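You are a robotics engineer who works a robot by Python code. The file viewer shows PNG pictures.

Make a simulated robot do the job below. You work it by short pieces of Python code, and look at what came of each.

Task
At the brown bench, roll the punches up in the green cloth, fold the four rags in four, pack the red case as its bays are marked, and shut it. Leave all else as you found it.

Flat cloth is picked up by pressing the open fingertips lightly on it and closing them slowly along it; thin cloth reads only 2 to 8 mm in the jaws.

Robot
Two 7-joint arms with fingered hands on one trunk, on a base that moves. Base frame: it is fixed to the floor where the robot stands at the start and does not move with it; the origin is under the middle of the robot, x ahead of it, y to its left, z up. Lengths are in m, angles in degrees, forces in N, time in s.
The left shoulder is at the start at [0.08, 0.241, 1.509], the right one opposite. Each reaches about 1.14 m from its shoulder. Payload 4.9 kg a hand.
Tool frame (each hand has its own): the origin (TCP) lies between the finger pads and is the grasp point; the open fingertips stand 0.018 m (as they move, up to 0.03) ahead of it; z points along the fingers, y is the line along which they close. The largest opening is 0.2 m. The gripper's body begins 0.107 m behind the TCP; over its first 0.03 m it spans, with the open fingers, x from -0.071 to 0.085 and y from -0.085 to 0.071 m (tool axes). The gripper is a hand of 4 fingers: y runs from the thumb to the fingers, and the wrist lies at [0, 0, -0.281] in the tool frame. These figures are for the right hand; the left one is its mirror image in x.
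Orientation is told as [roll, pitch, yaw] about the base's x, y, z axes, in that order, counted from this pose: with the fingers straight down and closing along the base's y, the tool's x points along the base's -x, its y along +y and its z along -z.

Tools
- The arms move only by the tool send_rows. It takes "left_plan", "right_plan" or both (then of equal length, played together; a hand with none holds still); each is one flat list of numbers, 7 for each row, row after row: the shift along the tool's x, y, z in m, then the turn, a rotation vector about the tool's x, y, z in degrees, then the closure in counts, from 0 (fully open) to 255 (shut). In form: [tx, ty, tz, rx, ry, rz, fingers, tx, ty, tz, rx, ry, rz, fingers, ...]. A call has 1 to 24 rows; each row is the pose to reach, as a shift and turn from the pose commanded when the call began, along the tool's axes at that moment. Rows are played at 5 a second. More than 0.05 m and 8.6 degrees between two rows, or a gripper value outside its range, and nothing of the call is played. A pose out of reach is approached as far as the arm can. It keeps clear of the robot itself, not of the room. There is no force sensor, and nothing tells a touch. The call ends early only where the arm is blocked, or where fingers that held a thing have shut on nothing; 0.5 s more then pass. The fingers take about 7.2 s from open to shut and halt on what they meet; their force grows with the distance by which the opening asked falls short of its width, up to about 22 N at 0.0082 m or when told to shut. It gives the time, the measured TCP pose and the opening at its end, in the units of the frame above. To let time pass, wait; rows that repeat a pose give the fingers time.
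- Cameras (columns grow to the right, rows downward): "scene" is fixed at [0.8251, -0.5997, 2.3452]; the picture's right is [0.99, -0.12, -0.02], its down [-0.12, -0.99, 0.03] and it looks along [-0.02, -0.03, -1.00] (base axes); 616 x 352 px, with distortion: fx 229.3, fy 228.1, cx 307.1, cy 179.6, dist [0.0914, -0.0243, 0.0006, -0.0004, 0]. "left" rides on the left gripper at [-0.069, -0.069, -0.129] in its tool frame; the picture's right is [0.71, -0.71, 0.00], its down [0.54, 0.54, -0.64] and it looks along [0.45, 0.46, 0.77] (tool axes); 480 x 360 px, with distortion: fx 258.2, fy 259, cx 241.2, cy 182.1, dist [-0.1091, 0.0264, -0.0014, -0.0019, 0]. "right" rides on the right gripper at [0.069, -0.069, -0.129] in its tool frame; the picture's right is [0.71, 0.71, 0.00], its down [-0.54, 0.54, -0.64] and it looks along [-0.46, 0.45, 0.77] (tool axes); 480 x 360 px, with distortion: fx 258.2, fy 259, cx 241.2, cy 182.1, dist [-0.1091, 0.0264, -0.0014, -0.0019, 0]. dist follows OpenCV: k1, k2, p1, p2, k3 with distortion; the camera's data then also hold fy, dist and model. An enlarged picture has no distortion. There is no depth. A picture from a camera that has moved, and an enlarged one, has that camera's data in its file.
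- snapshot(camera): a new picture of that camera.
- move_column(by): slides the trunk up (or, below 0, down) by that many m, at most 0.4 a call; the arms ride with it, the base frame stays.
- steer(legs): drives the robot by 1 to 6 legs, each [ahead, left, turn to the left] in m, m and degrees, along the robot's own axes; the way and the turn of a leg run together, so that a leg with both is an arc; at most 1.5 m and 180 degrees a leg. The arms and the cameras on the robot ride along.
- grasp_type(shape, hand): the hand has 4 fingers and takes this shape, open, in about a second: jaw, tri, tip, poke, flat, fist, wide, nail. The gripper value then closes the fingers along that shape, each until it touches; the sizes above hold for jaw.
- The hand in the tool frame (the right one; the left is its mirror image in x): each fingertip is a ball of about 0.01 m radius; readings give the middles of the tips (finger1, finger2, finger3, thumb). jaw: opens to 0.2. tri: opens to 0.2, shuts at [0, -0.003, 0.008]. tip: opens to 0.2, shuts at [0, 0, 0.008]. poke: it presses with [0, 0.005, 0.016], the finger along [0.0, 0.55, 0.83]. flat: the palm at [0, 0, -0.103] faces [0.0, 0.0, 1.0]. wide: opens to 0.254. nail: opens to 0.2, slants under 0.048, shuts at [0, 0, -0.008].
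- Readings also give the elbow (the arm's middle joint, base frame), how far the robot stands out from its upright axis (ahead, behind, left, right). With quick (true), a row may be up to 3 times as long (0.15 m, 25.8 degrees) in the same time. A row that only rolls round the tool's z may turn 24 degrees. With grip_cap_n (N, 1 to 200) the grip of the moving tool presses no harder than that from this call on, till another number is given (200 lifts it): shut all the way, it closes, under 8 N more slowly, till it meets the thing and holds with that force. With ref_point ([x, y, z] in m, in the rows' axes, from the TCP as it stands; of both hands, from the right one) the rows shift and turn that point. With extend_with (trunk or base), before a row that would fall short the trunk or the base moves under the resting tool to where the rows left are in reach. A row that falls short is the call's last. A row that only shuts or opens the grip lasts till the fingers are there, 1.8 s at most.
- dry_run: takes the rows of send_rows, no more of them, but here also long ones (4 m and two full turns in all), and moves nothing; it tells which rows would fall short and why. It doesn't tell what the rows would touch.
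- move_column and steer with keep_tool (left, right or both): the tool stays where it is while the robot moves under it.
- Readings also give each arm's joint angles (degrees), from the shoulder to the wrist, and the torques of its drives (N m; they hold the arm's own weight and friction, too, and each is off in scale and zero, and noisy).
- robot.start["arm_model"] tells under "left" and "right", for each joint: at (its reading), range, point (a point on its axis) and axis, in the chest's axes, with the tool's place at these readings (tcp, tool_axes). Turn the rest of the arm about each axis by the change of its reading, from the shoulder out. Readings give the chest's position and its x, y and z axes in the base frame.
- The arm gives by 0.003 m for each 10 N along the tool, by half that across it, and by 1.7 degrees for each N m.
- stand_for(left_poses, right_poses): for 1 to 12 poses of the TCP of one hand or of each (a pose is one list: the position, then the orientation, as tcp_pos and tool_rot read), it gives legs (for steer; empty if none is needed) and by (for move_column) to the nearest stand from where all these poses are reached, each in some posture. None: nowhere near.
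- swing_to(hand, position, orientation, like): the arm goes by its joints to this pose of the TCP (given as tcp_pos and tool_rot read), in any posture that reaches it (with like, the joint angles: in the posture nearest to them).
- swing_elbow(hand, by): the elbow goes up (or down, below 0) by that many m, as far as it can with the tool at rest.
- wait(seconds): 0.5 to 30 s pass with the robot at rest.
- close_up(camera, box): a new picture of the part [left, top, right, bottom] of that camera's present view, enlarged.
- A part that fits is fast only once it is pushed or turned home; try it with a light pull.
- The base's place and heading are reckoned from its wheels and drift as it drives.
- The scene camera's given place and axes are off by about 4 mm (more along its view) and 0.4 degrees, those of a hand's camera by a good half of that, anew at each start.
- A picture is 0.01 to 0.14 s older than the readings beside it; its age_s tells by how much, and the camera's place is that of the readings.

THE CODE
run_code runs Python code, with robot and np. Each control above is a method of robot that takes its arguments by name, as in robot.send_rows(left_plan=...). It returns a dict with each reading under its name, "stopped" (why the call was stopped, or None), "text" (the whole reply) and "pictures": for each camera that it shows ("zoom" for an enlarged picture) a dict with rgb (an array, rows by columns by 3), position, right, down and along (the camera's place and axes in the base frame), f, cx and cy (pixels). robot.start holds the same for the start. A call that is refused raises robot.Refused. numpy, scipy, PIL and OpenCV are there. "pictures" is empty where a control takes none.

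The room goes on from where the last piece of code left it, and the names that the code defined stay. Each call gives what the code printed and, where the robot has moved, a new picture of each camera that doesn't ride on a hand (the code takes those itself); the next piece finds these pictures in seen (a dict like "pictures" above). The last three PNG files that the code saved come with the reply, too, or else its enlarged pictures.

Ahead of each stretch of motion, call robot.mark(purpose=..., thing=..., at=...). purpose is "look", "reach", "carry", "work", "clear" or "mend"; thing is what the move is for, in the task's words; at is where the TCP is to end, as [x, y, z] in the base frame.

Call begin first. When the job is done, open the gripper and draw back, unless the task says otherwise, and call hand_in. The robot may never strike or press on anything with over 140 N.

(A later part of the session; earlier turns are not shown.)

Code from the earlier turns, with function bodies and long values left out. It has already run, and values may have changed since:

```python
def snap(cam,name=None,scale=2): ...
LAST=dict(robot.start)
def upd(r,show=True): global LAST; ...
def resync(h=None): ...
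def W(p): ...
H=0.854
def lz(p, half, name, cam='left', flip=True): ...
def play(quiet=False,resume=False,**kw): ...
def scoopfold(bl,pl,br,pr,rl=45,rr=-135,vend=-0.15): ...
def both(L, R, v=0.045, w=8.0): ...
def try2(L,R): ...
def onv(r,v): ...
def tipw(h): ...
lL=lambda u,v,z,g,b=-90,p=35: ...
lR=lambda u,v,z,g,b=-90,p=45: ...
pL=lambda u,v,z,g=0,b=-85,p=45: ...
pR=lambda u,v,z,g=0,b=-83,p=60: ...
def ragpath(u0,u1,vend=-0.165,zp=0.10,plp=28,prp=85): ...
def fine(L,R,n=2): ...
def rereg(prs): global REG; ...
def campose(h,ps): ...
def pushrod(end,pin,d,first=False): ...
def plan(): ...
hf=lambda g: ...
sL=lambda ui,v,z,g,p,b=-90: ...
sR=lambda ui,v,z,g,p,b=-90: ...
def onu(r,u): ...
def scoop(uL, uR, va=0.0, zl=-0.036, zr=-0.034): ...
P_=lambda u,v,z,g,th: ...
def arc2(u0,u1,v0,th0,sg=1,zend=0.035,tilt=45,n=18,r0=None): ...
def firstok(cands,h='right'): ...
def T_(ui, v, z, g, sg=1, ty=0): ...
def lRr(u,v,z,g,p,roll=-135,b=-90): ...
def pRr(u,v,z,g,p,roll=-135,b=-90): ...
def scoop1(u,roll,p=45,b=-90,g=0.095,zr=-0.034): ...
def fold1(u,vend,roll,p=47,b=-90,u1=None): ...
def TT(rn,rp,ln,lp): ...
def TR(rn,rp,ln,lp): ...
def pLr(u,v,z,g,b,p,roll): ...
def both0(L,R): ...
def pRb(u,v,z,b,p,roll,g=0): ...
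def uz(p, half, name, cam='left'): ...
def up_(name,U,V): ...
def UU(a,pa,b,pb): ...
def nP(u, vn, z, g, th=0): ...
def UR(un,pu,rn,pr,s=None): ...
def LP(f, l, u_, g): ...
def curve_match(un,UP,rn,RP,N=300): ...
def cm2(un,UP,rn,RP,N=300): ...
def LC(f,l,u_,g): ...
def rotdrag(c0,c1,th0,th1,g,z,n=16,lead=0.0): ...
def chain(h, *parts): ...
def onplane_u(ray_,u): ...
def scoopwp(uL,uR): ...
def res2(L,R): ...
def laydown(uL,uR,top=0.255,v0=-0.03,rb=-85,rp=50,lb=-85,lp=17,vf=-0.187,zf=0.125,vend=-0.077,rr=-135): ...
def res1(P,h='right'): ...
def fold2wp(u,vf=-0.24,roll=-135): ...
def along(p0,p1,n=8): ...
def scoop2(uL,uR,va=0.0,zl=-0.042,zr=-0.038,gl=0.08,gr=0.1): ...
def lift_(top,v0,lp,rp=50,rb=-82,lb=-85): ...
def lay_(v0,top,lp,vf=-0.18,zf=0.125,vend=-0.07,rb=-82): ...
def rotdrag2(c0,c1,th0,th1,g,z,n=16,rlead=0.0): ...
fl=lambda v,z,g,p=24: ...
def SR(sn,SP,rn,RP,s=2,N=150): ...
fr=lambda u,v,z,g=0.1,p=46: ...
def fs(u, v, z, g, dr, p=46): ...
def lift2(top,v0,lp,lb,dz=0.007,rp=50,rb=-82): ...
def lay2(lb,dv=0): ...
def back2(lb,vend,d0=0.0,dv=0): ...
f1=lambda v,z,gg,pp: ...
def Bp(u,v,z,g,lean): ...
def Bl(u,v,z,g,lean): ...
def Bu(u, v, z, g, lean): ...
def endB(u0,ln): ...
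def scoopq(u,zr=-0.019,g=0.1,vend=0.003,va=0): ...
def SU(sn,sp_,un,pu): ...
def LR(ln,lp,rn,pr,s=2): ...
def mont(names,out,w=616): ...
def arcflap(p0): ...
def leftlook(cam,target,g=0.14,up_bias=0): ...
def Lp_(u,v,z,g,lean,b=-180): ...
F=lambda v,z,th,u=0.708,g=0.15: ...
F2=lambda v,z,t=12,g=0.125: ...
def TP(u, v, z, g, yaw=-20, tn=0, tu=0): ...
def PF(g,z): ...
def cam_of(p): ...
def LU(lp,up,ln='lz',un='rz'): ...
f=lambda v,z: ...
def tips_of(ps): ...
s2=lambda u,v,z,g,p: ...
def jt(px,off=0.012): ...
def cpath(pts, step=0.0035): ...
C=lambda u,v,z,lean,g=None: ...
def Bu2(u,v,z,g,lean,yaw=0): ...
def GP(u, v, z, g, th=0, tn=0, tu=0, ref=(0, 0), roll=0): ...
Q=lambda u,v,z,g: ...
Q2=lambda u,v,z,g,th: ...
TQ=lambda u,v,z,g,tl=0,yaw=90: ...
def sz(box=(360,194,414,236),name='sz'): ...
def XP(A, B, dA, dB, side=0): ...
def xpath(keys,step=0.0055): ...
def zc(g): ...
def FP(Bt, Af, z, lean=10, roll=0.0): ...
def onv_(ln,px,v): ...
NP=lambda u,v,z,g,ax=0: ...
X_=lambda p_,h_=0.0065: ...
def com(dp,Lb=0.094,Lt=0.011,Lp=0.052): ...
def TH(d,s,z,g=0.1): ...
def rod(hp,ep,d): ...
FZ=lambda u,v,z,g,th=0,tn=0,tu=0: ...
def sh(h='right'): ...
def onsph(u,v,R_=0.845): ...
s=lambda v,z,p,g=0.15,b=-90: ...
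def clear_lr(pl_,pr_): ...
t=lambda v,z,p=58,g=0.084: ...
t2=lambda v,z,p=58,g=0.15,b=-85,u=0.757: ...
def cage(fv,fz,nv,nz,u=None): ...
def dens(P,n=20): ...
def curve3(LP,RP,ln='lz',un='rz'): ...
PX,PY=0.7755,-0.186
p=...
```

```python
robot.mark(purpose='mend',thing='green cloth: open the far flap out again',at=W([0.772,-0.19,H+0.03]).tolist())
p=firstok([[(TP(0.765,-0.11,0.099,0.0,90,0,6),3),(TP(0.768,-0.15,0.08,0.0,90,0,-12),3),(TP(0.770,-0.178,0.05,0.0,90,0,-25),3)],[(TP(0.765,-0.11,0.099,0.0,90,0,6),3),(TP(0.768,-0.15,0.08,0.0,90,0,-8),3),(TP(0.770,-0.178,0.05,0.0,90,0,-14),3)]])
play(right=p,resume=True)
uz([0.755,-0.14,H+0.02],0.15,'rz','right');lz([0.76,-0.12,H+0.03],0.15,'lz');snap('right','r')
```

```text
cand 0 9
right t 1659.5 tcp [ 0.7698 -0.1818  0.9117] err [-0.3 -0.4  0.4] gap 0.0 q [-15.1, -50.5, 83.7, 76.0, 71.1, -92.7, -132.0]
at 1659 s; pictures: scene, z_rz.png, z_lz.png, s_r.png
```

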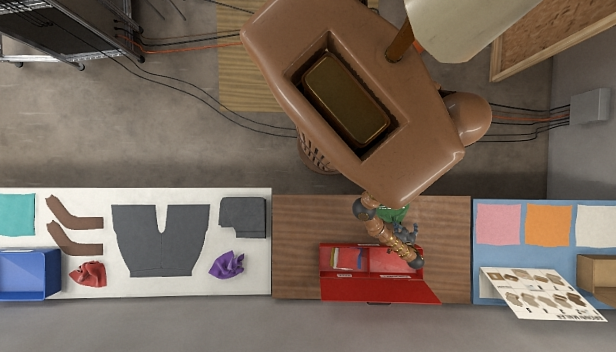

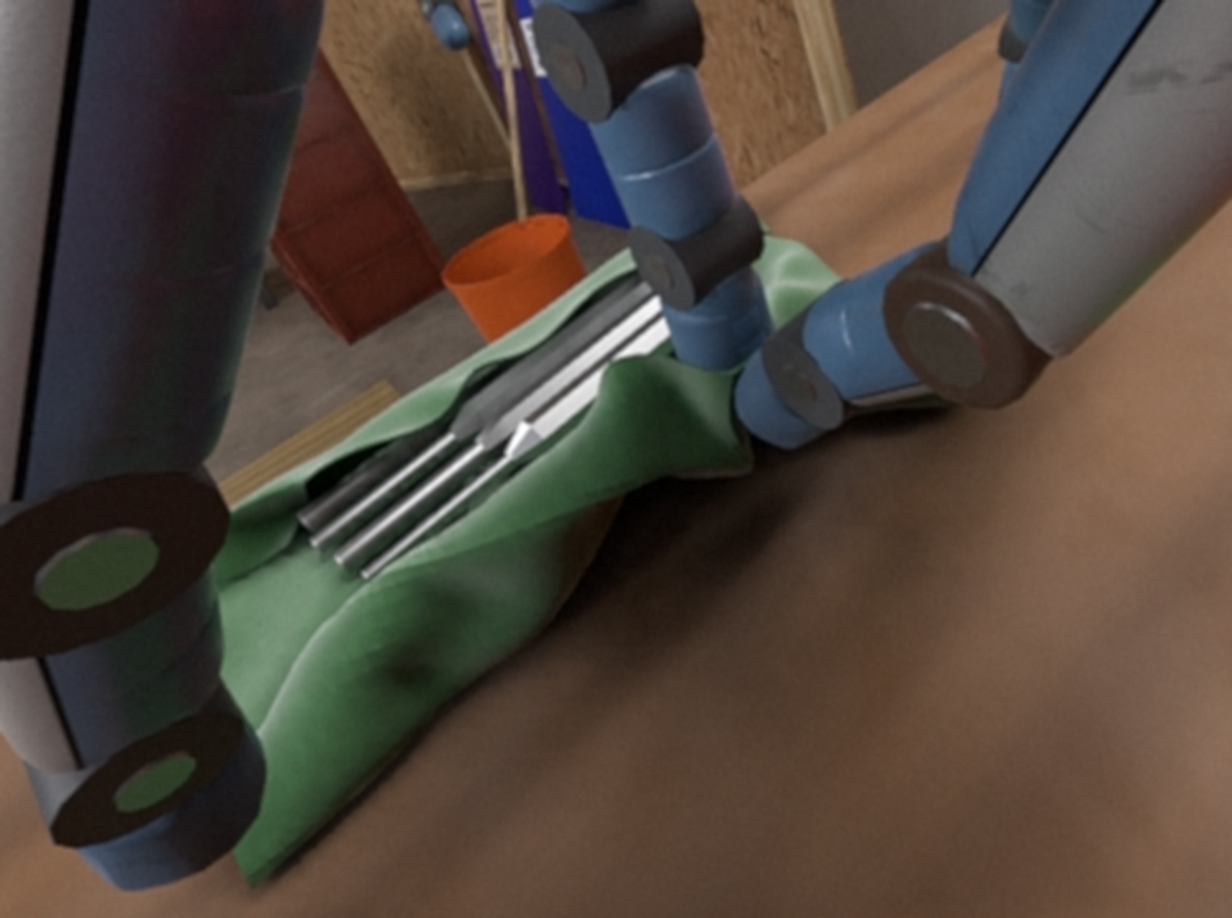

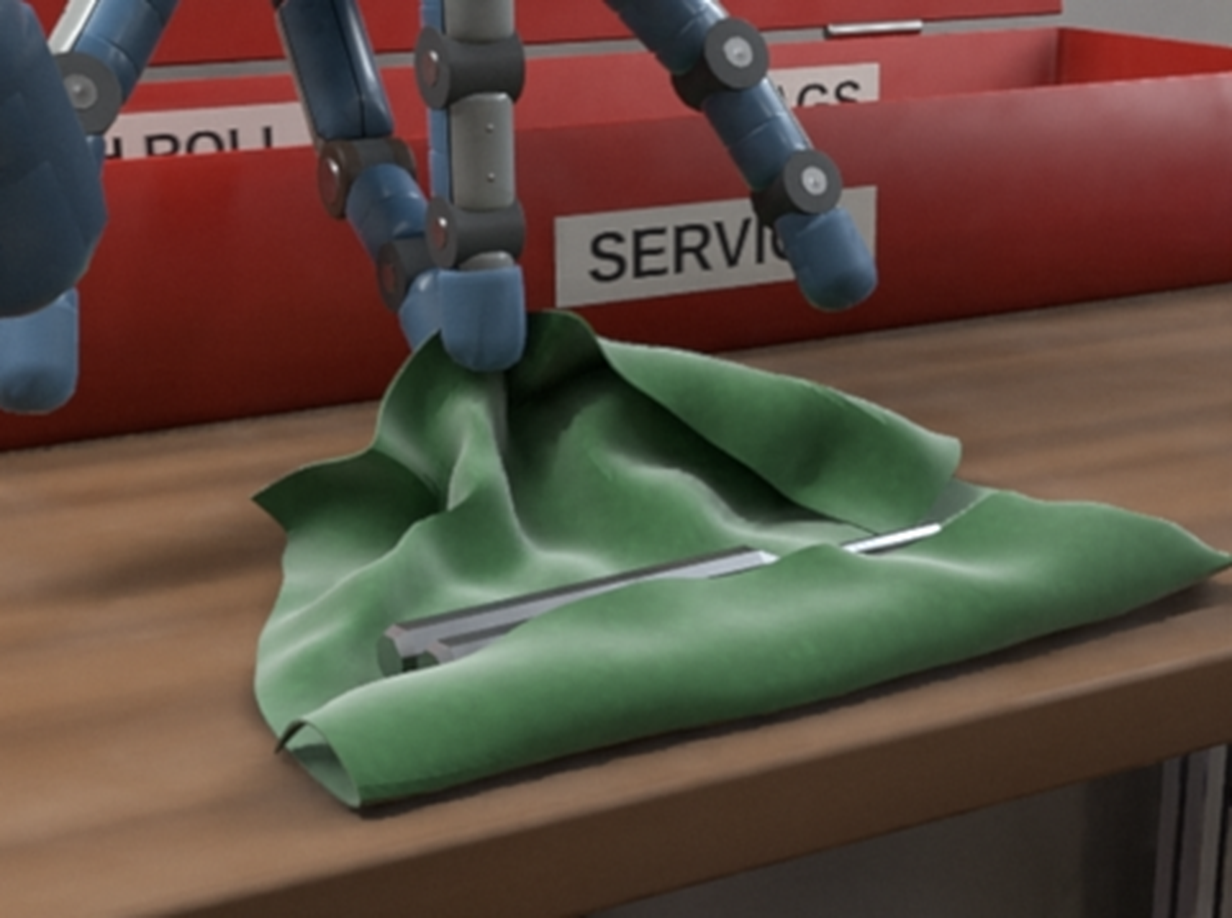

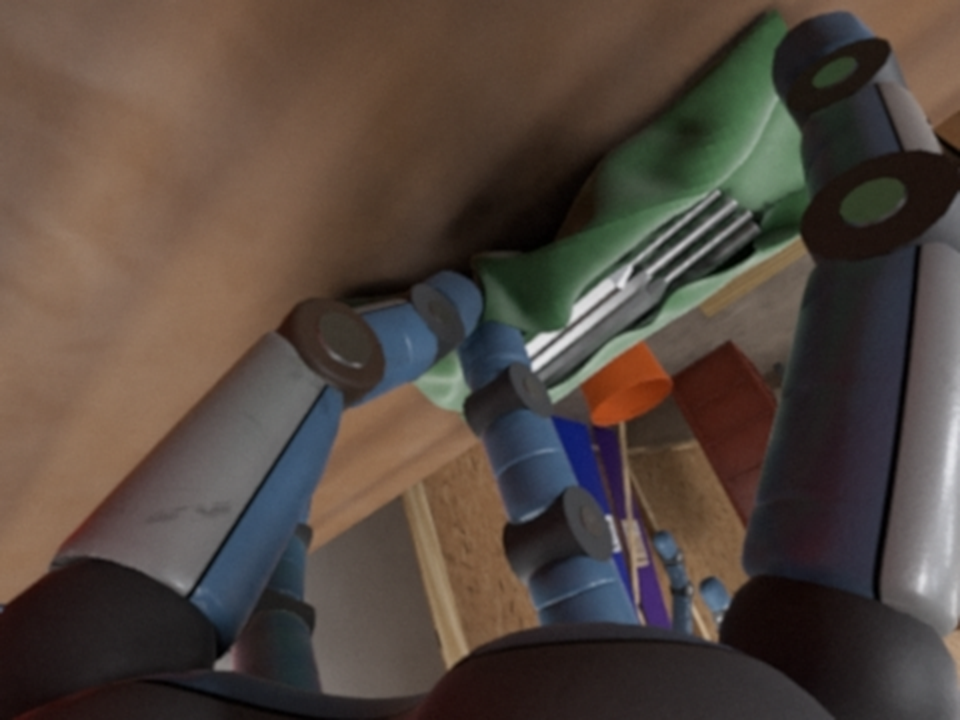

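```python
p=firstok([[(TP(0.771,-0.190,0.028,0.0,90,0,-18),3),(TP(0.771,-0.191,0.014,0.0,90,0,-10),2)]])
play(right=p,resume=True)
uz([0.72,-0.15,H+0.01],0.12,'rz','right');lz([0.74,-0.15,H+0.01],0.13,'lz');snap('right','r')
```

```text
cand 0 5
right t 1660.9 tcp [ 0.7707 -0.1926  0.8759] err [-0.3 -0.2  0. ] gap 0.0 q [-8.4, -48.2, 77.1, 85.3, 56.1, -82.8, -125.8]
at 1661 s; pictures: scene, z_rz.png, z_lz.png, s_r.png
```

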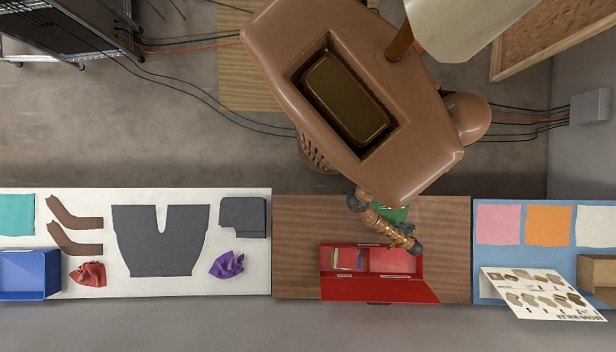

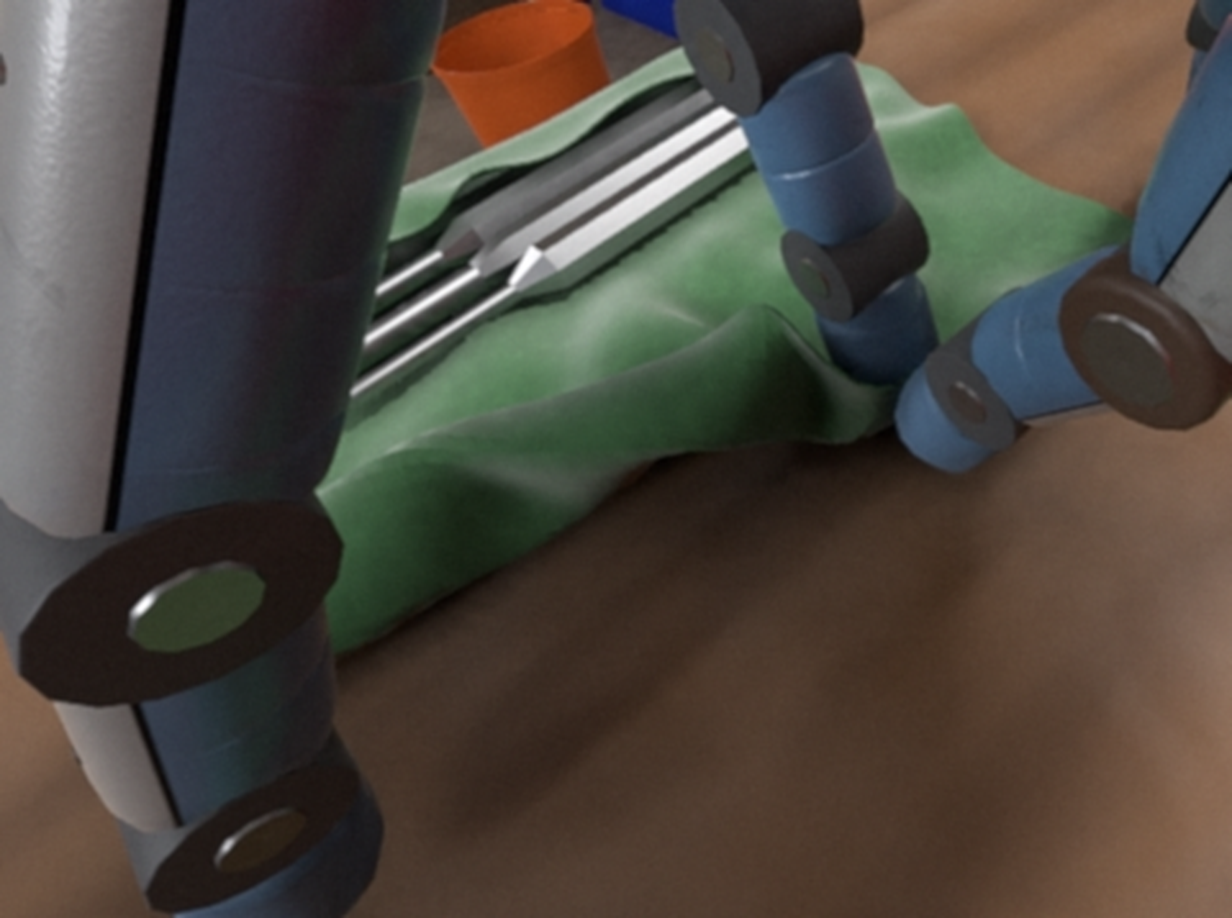

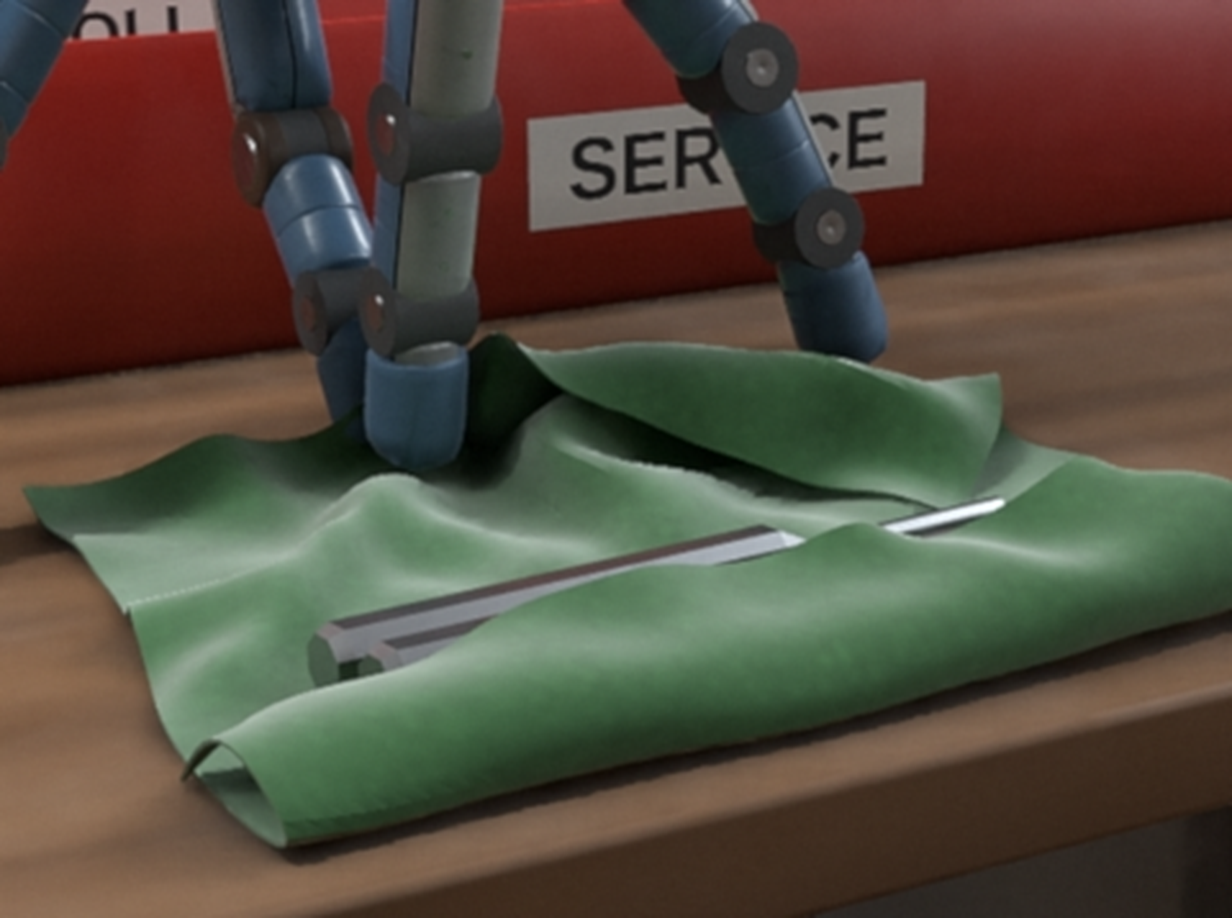

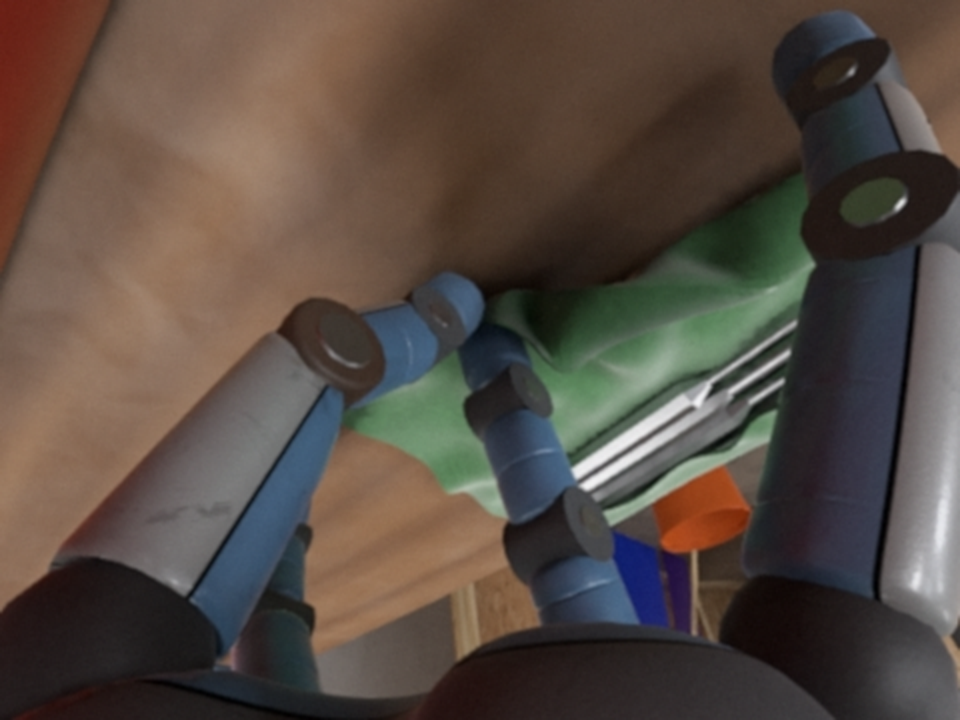

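```python
play(right=[TP(0.771,-0.189,0.014,0.03,90,0,-10)],resume=True,quiet=True)
p=firstok([[(TP(0.770,-0.181,0.015,0.05,60,0,4),5)]])
play(right=p,resume=True);print(tipw('right'))
uz([0.72,-0.15,H+0.01],0.10,'rz','right');lz([0.72,-0.15,H+0.01],0.10,'lz');snap('right','r')
```

```text
cand 0 5
right t 1663.2 tcp [ 0.7705 -0.1803  0.8773] err [0.2 0.1 0.3] gap 0.0501 q [1.8, -41.3, 72.3, 97.4, 34.9, -83.7, -90.9]
[[ 0.6449 -0.1068  0.0358]
 [ 0.7868 -0.1518  0.0124]
 [ 0.8974 -0.2531  0.0367]
 [ 0.7537 -0.2117  0.0183]]
at 1663 s; pictures: scene, z_rz.png, z_lz.png, s_r.png
```

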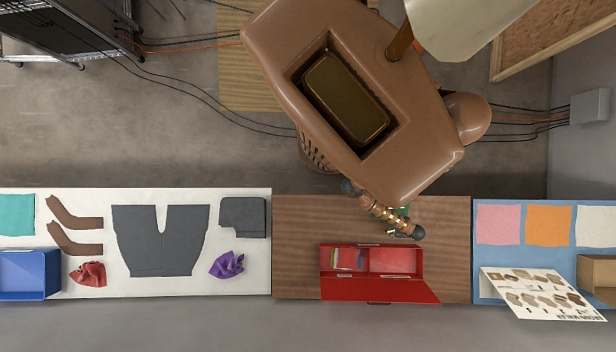

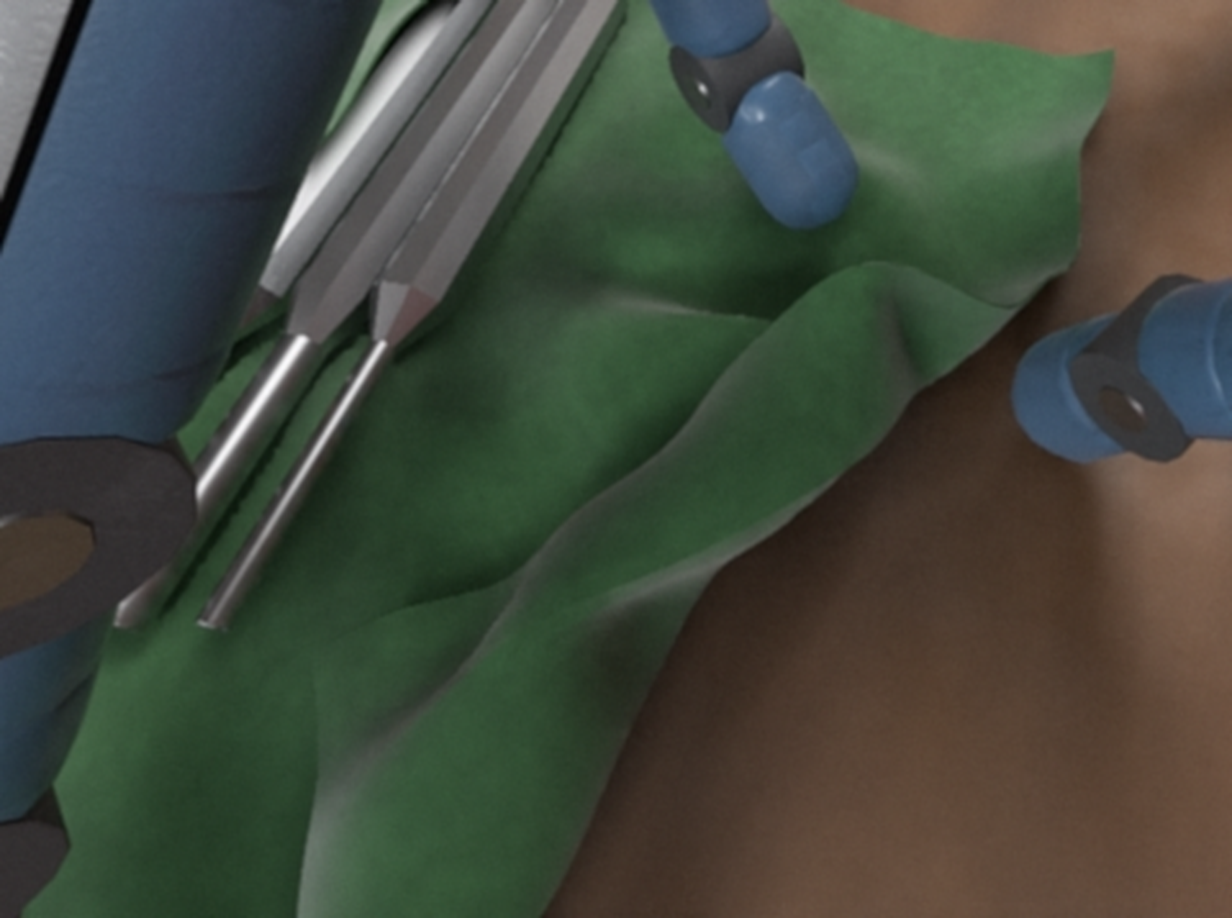

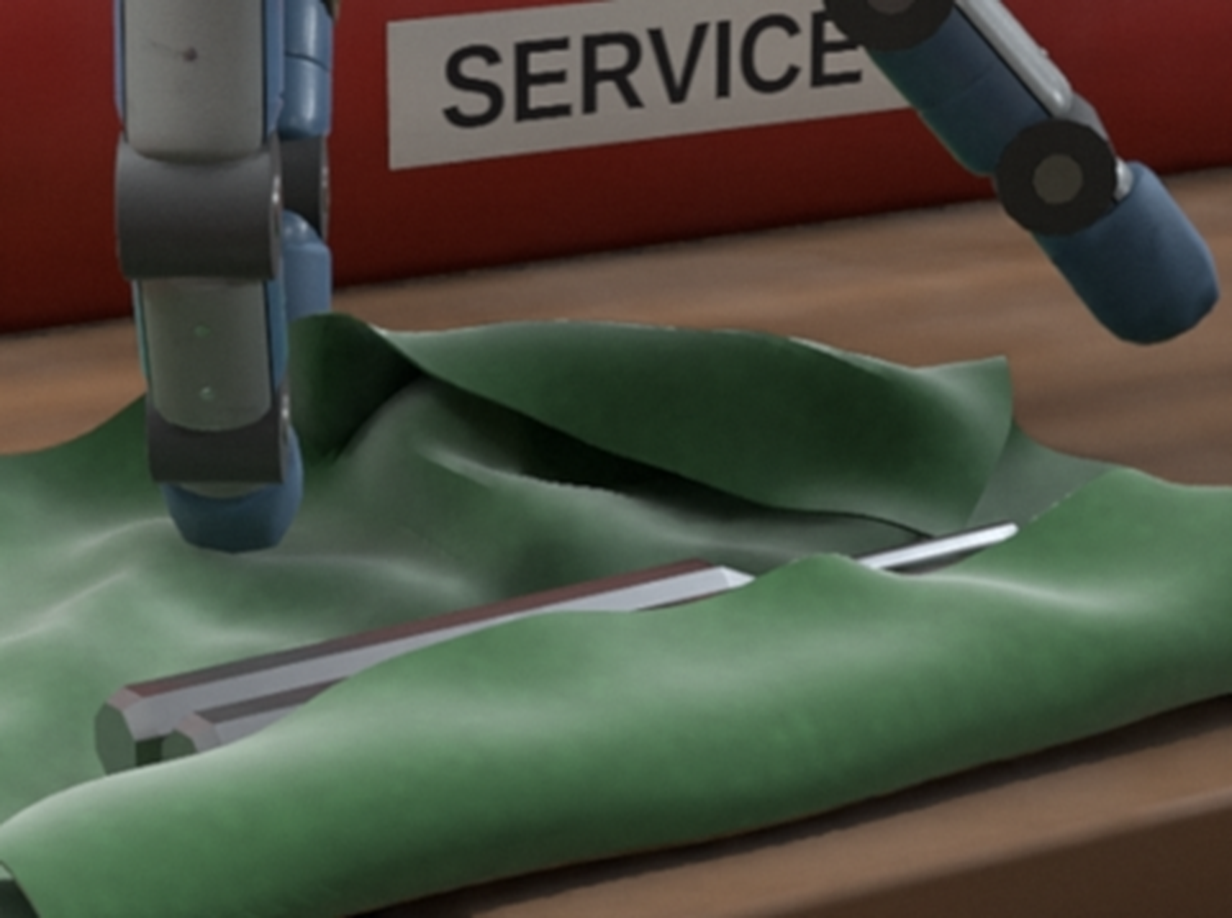

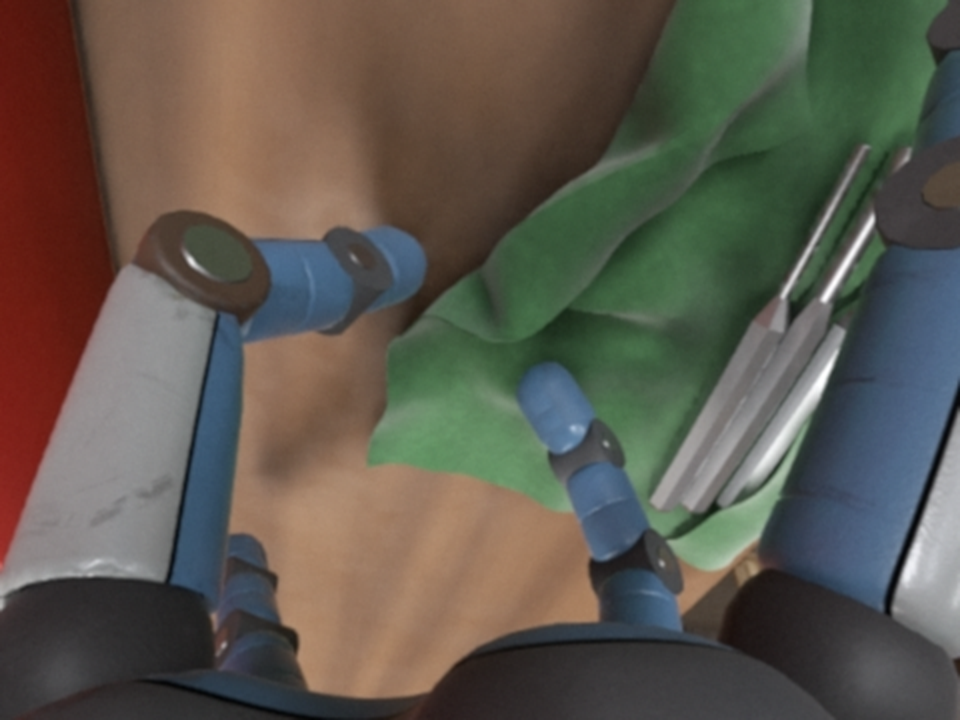

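```python
LPs=[(290,322),(335,313),(370,325),(420,372),(500,404),(600,447),(700,483),(790,507),(870,517),(935,535),(965,530)]
RPs=[(950,285),(900,266),(865,262),(820,283),(770,322),(720,378),(680,432),(640,466),(580,510),(520,570),(460,594),(400,609),(350,630),(318,652)]
hem=curve3(LPs,RPs)
for p_ in [(920,392),(870,455),(790,520),(715,570),(660,670),(600,800),(545,910)]:print(p_,X_(p_,0.006).round(4))
LU((1017,527),(213,626))
```

```text
(950, 285) [290. 322.] [ 0.7611 -0.1876  0.03  ] 0.0025
(900, 266) [290. 322.] [ 0.7634 -0.1793  0.0312] 0.0007
(865, 262) [308. 318.] [ 0.7622 -0.1738  0.0325] 0.0001
(820, 283) [360. 321.] [ 0.7559 -0.1679  0.0325] 0.0001
(770, 322) [412. 365.] [ 0.7499 -0.1608  0.026 ] 0.0001
(720, 378) [484. 398.] [ 0.7401 -0.1551  0.0206] 0.0
(680, 432) [545. 423.] [ 0.7309 -0.1511  0.0159] 0.0
(640, 466) [595. 445.] [ 0.7246 -0.1461  0.0126] 0.0001
(580, 510) [665. 470.] [ 0.7159 -0.1386  0.0088] 0.0002
(520, 570) [736. 493.] [ 0.7056 -0.1327  0.005 ] 0.0002
(460, 594) [794. 508.] [ 0.6997 -0.1248  0.0036] 0.0
(400, 609) [842. 514.] [ 0.6952 -0.1173  0.0039] 0.0001
(350, 630) [890. 522.] [ 0.6904 -0.1113  0.0032] 0.0001
(318, 652) [922. 531.] [ 0.6864 -0.1079  0.0019] 0.0001
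(920, 392) [ 0.7544 -0.1873]
(870, 455) [ 0.7399 -0.1819]
(790, 520) [ 0.725  -0.1722]
(715, 570) [ 0.7139 -0.1632]
(660, 670) [ 0.6978 -0.1609]
(600, 800) [ 0.6802 -0.1599]
(545, 910) [ 0.6671 -0.1587]
(1017, 527) (213, 626) [ 0.6832 -0.0911  0.0059] 0.0025
at 1663 s; pictures: none, as the robot has not moved
```

```python
def NF(u,v,z,g,yaw=62,tl=3):
    a=g/2+0.0085;return TP(u-a*np.cos(np.radians(yaw)),v-a*np.sin(np.radians(yaw)),z,g,yaw,0,tl)
robot.mark(purpose='reach',thing='green cloth: far hem near its left corner',at=W([0.715,-0.164,H+0.022]).tolist())
p=firstok([[(NF(0.758,-0.149,0.0155,0.042),3),(NF(0.743,-0.155,0.0125,0.036),2),(NF(0.729,-0.155,0.0105,0.033),2),(NF(0.719,-0.153,0.0105,0.033),2)]])
play(right=p,resume=True);print(tipw('right'))
uz([0.705,-0.15,H+0.012],0.09,'rz','right');lz([0.71,-0.15,H+0.012],0.10,'lz')
```

```text
cand 0 9
right t 1665.5 tcp [ 0.7074 -0.1755  0.8728] err [-0.2 -0.8  0.3] gap 0.0336 q [10.0, -44.8, 67.5, 99.2, 37.9, -80.6, -96.6]
[[ 0.5847 -0.1101  0.0255]
 [ 0.7165 -0.1584  0.0125]
 [ 0.832  -0.2401  0.0263]
 [ 0.6965 -0.195   0.0135]]
at 1666 s; pictures: scene, z_rz.png, z_lz.png
```

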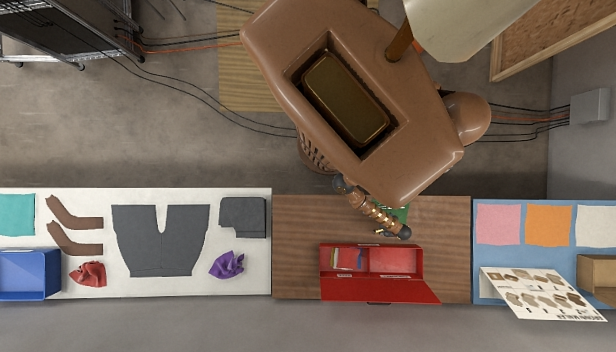

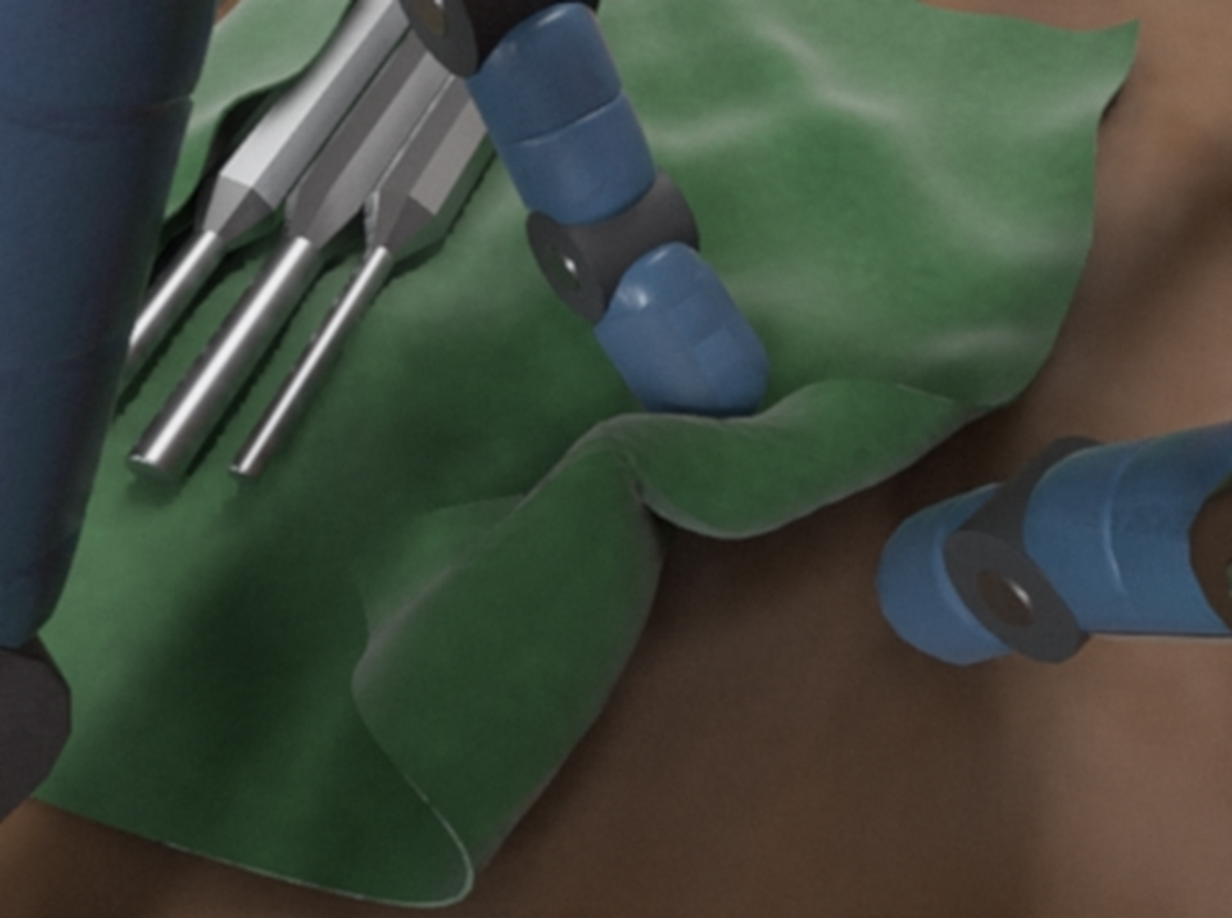

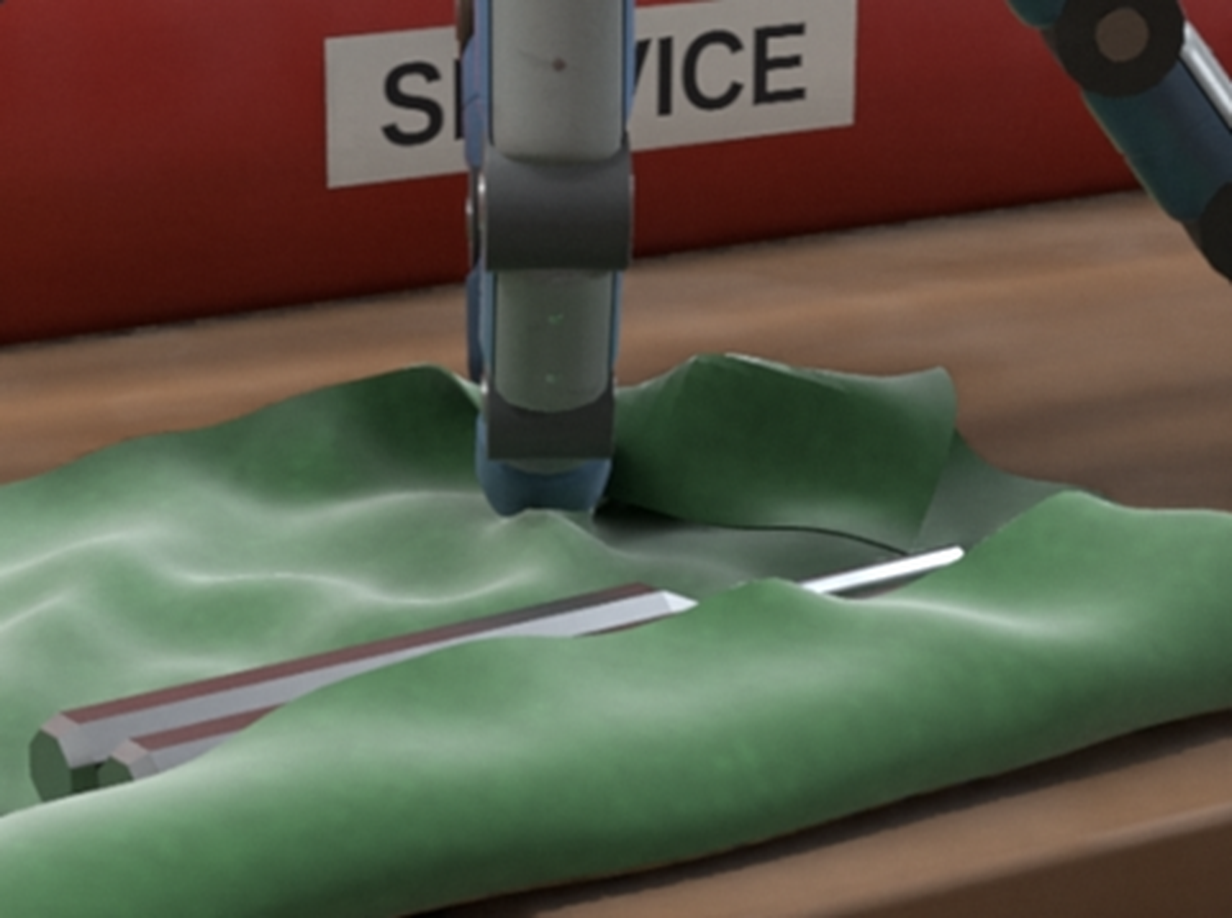

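```python
p=firstok([[(NF(0.742,-0.140,0.017,0.036),2),(NF(0.770,-0.158,0.017,0.036),2)]])
play(right=p,resume=True);print(tipw('right'))
uz([0.72,-0.16,H+0.012],0.09,'rz','right');lz([0.72,-0.15,H+0.012],0.10,'lz')
```

```text
cand 0 4
right t 1667.3 tcp [ 0.7585 -0.1813  0.8786] err [ 0.7 -0.4 -0.4] gap 0.0357 q [2.9, -42.6, 71.8, 97.5, 37.0, -83.2, -93.6]
[[ 0.6331 -0.1135  0.0351]
 [ 0.7717 -0.1563  0.0155]
 [ 0.8882 -0.2492  0.0367]
 [ 0.7457 -0.2058  0.0178]]
at 1667 s; pictures: scene, z_rz.png, z_lz.png
```

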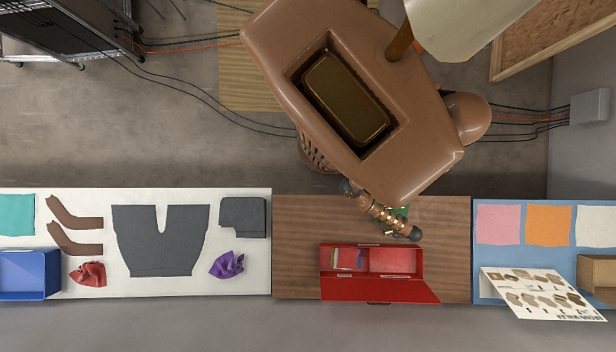

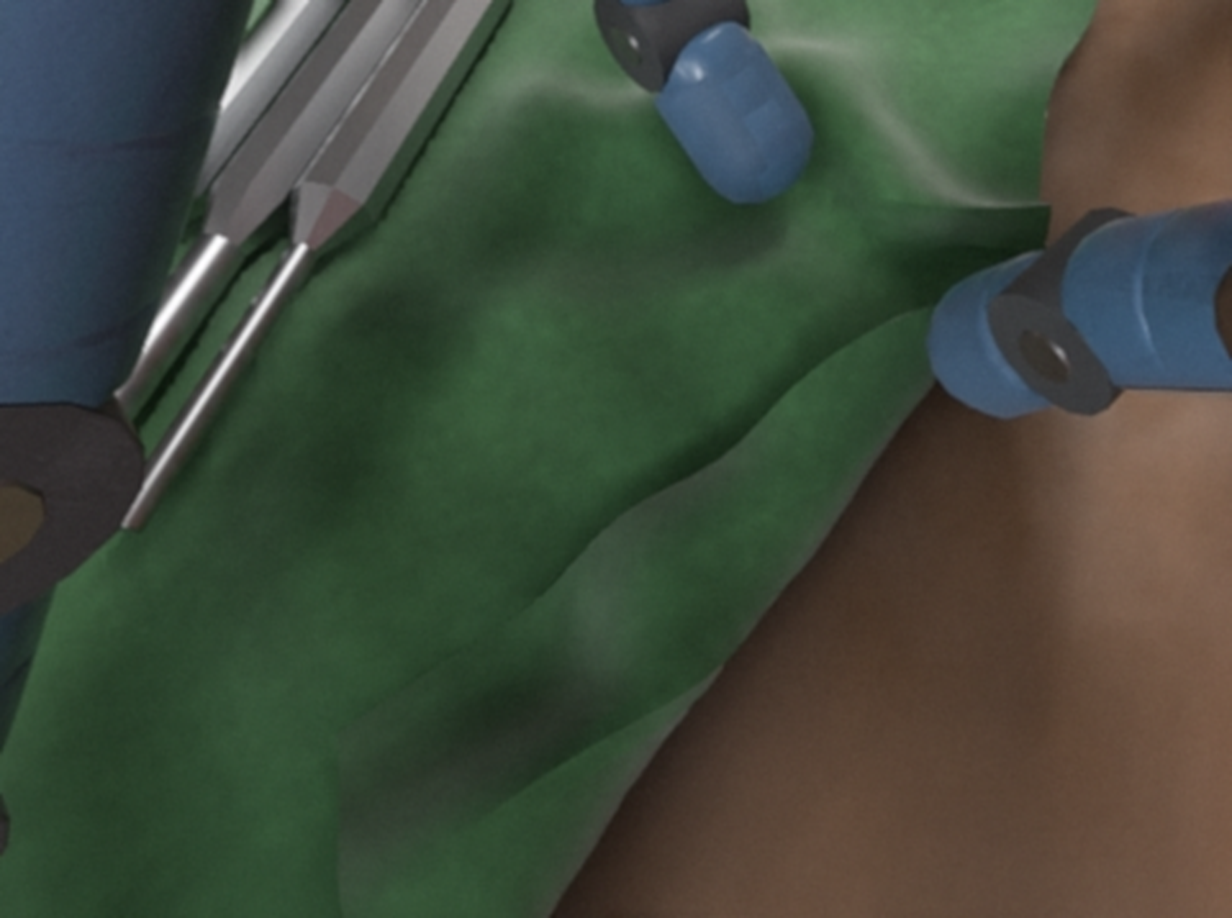

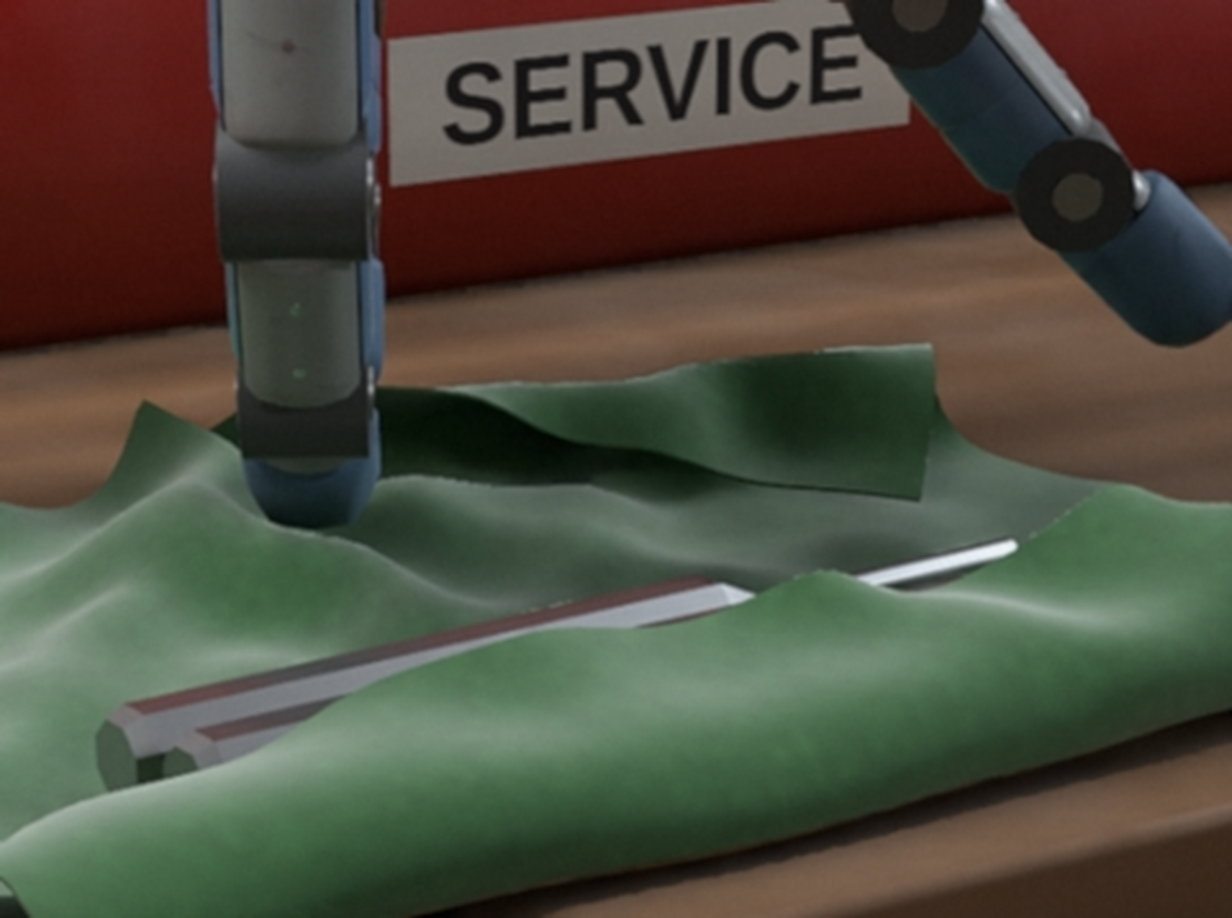

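```python
LPs=[(382,388),(440,389),(490,402),(560,437),(600,445),(660,452),(750,481),(830,489),(920,498)]
RPs=[(925,308),(880,323),(830,355),(780,398),(720,456),(640,500),(590,543),(540,597),(470,648),(400,695),(338,735)]
hem=curve3(LPs,RPs)
for p_ in [(930,390),(870,470),(810,560),(720,672),(630,790),(555,910)]:print(p_,X_(p_,0.006).round(4))
LU((143,401),(1048,207))
snap('right','r')
```

```text
(925, 308) [382. 388.] [ 0.7444 -0.1936  0.0192] 0.0057
(880, 323) [382. 388.] [ 0.7434 -0.1891  0.0185] 0.0023
(830, 355) [411. 388.] [ 0.738  -0.1843  0.0179] 0.0001
(780, 398) [470. 397.] [ 0.7295 -0.1791  0.0165] 0.0
(720, 456) [539. 426.] [ 0.7199 -0.1727  0.0115] 0.0001
(640, 500) [612. 446.] [ 0.7109 -0.1634  0.0089] 0.0
(590, 543) [664. 453.] [ 0.7032 -0.1588  0.0077] 0.0001
(540, 597) [723. 472.] [ 0.6947 -0.1542  0.0042] 0.0001
(470, 648) [786. 485.] [ 0.686  -0.1476  0.0024] 0.0001
(400, 695) [848. 491.] [ 0.6777 -0.1412  0.0017] 0.0
(338, 735) [902. 496.] [ 0.6708 -0.1356  0.0011] 0.0002
(930, 390) [ 0.7431 -0.2004]
(870, 470) [ 0.727  -0.1947]
(810, 560) [ 0.7111 -0.1901]
(720, 672) [ 0.693 -0.183]
(630, 790) [ 0.6764 -0.1771]
(555, 910) [ 0.6622 -0.1737]
(143, 401) (1048, 207) [ 0.7769 -0.211   0.0159] 0.0017
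at 1667 s; pictures: s_r.png
```

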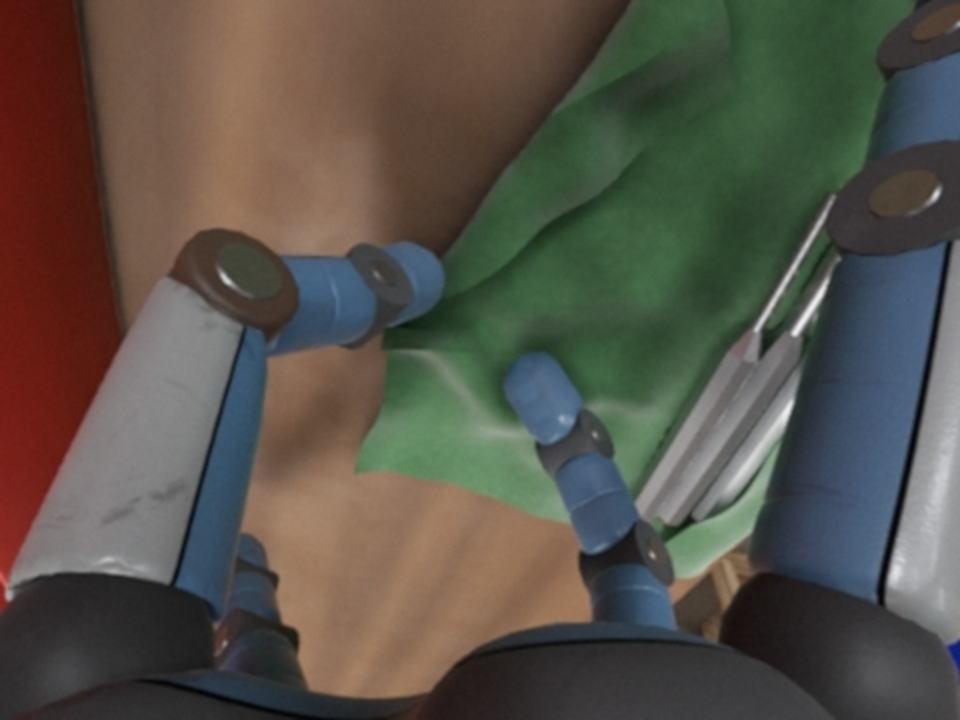

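```python
p=firstok([[(NF(0.768,-0.158,0.018,0.05,60,6),3),(NF(0.741,-0.156,0.015,0.052,52,8),3),(NF(0.738,-0.160,0.0095,0.05,52,8),1),(NF(0.7215,-0.1805,0.009,0.03,52,8),5)]])
play(right=p,resume=True);print(tipw('right'))
uz([0.70,-0.17,H+0.012],0.08,'rz','right');lz([0.71,-0.17,H+0.012],0.09,'lz')
```

```text
cand 0 12
right t 1670.4 tcp [ 0.7078 -0.1987  0.8711] err [ 0.  -0.6  0.2] gap 0.0306 q [8.0, -41.9, 70.2, 97.3, 31.0, -82.7, -87.3]
[[ 0.5952 -0.109   0.0287]
 [ 0.7184 -0.185   0.0085]
 [ 0.8213 -0.2847  0.0278]
 [ 0.6941 -0.2167  0.0136]]
at 1671 s; pictures: scene, z_rz.png, z_lz.png
```

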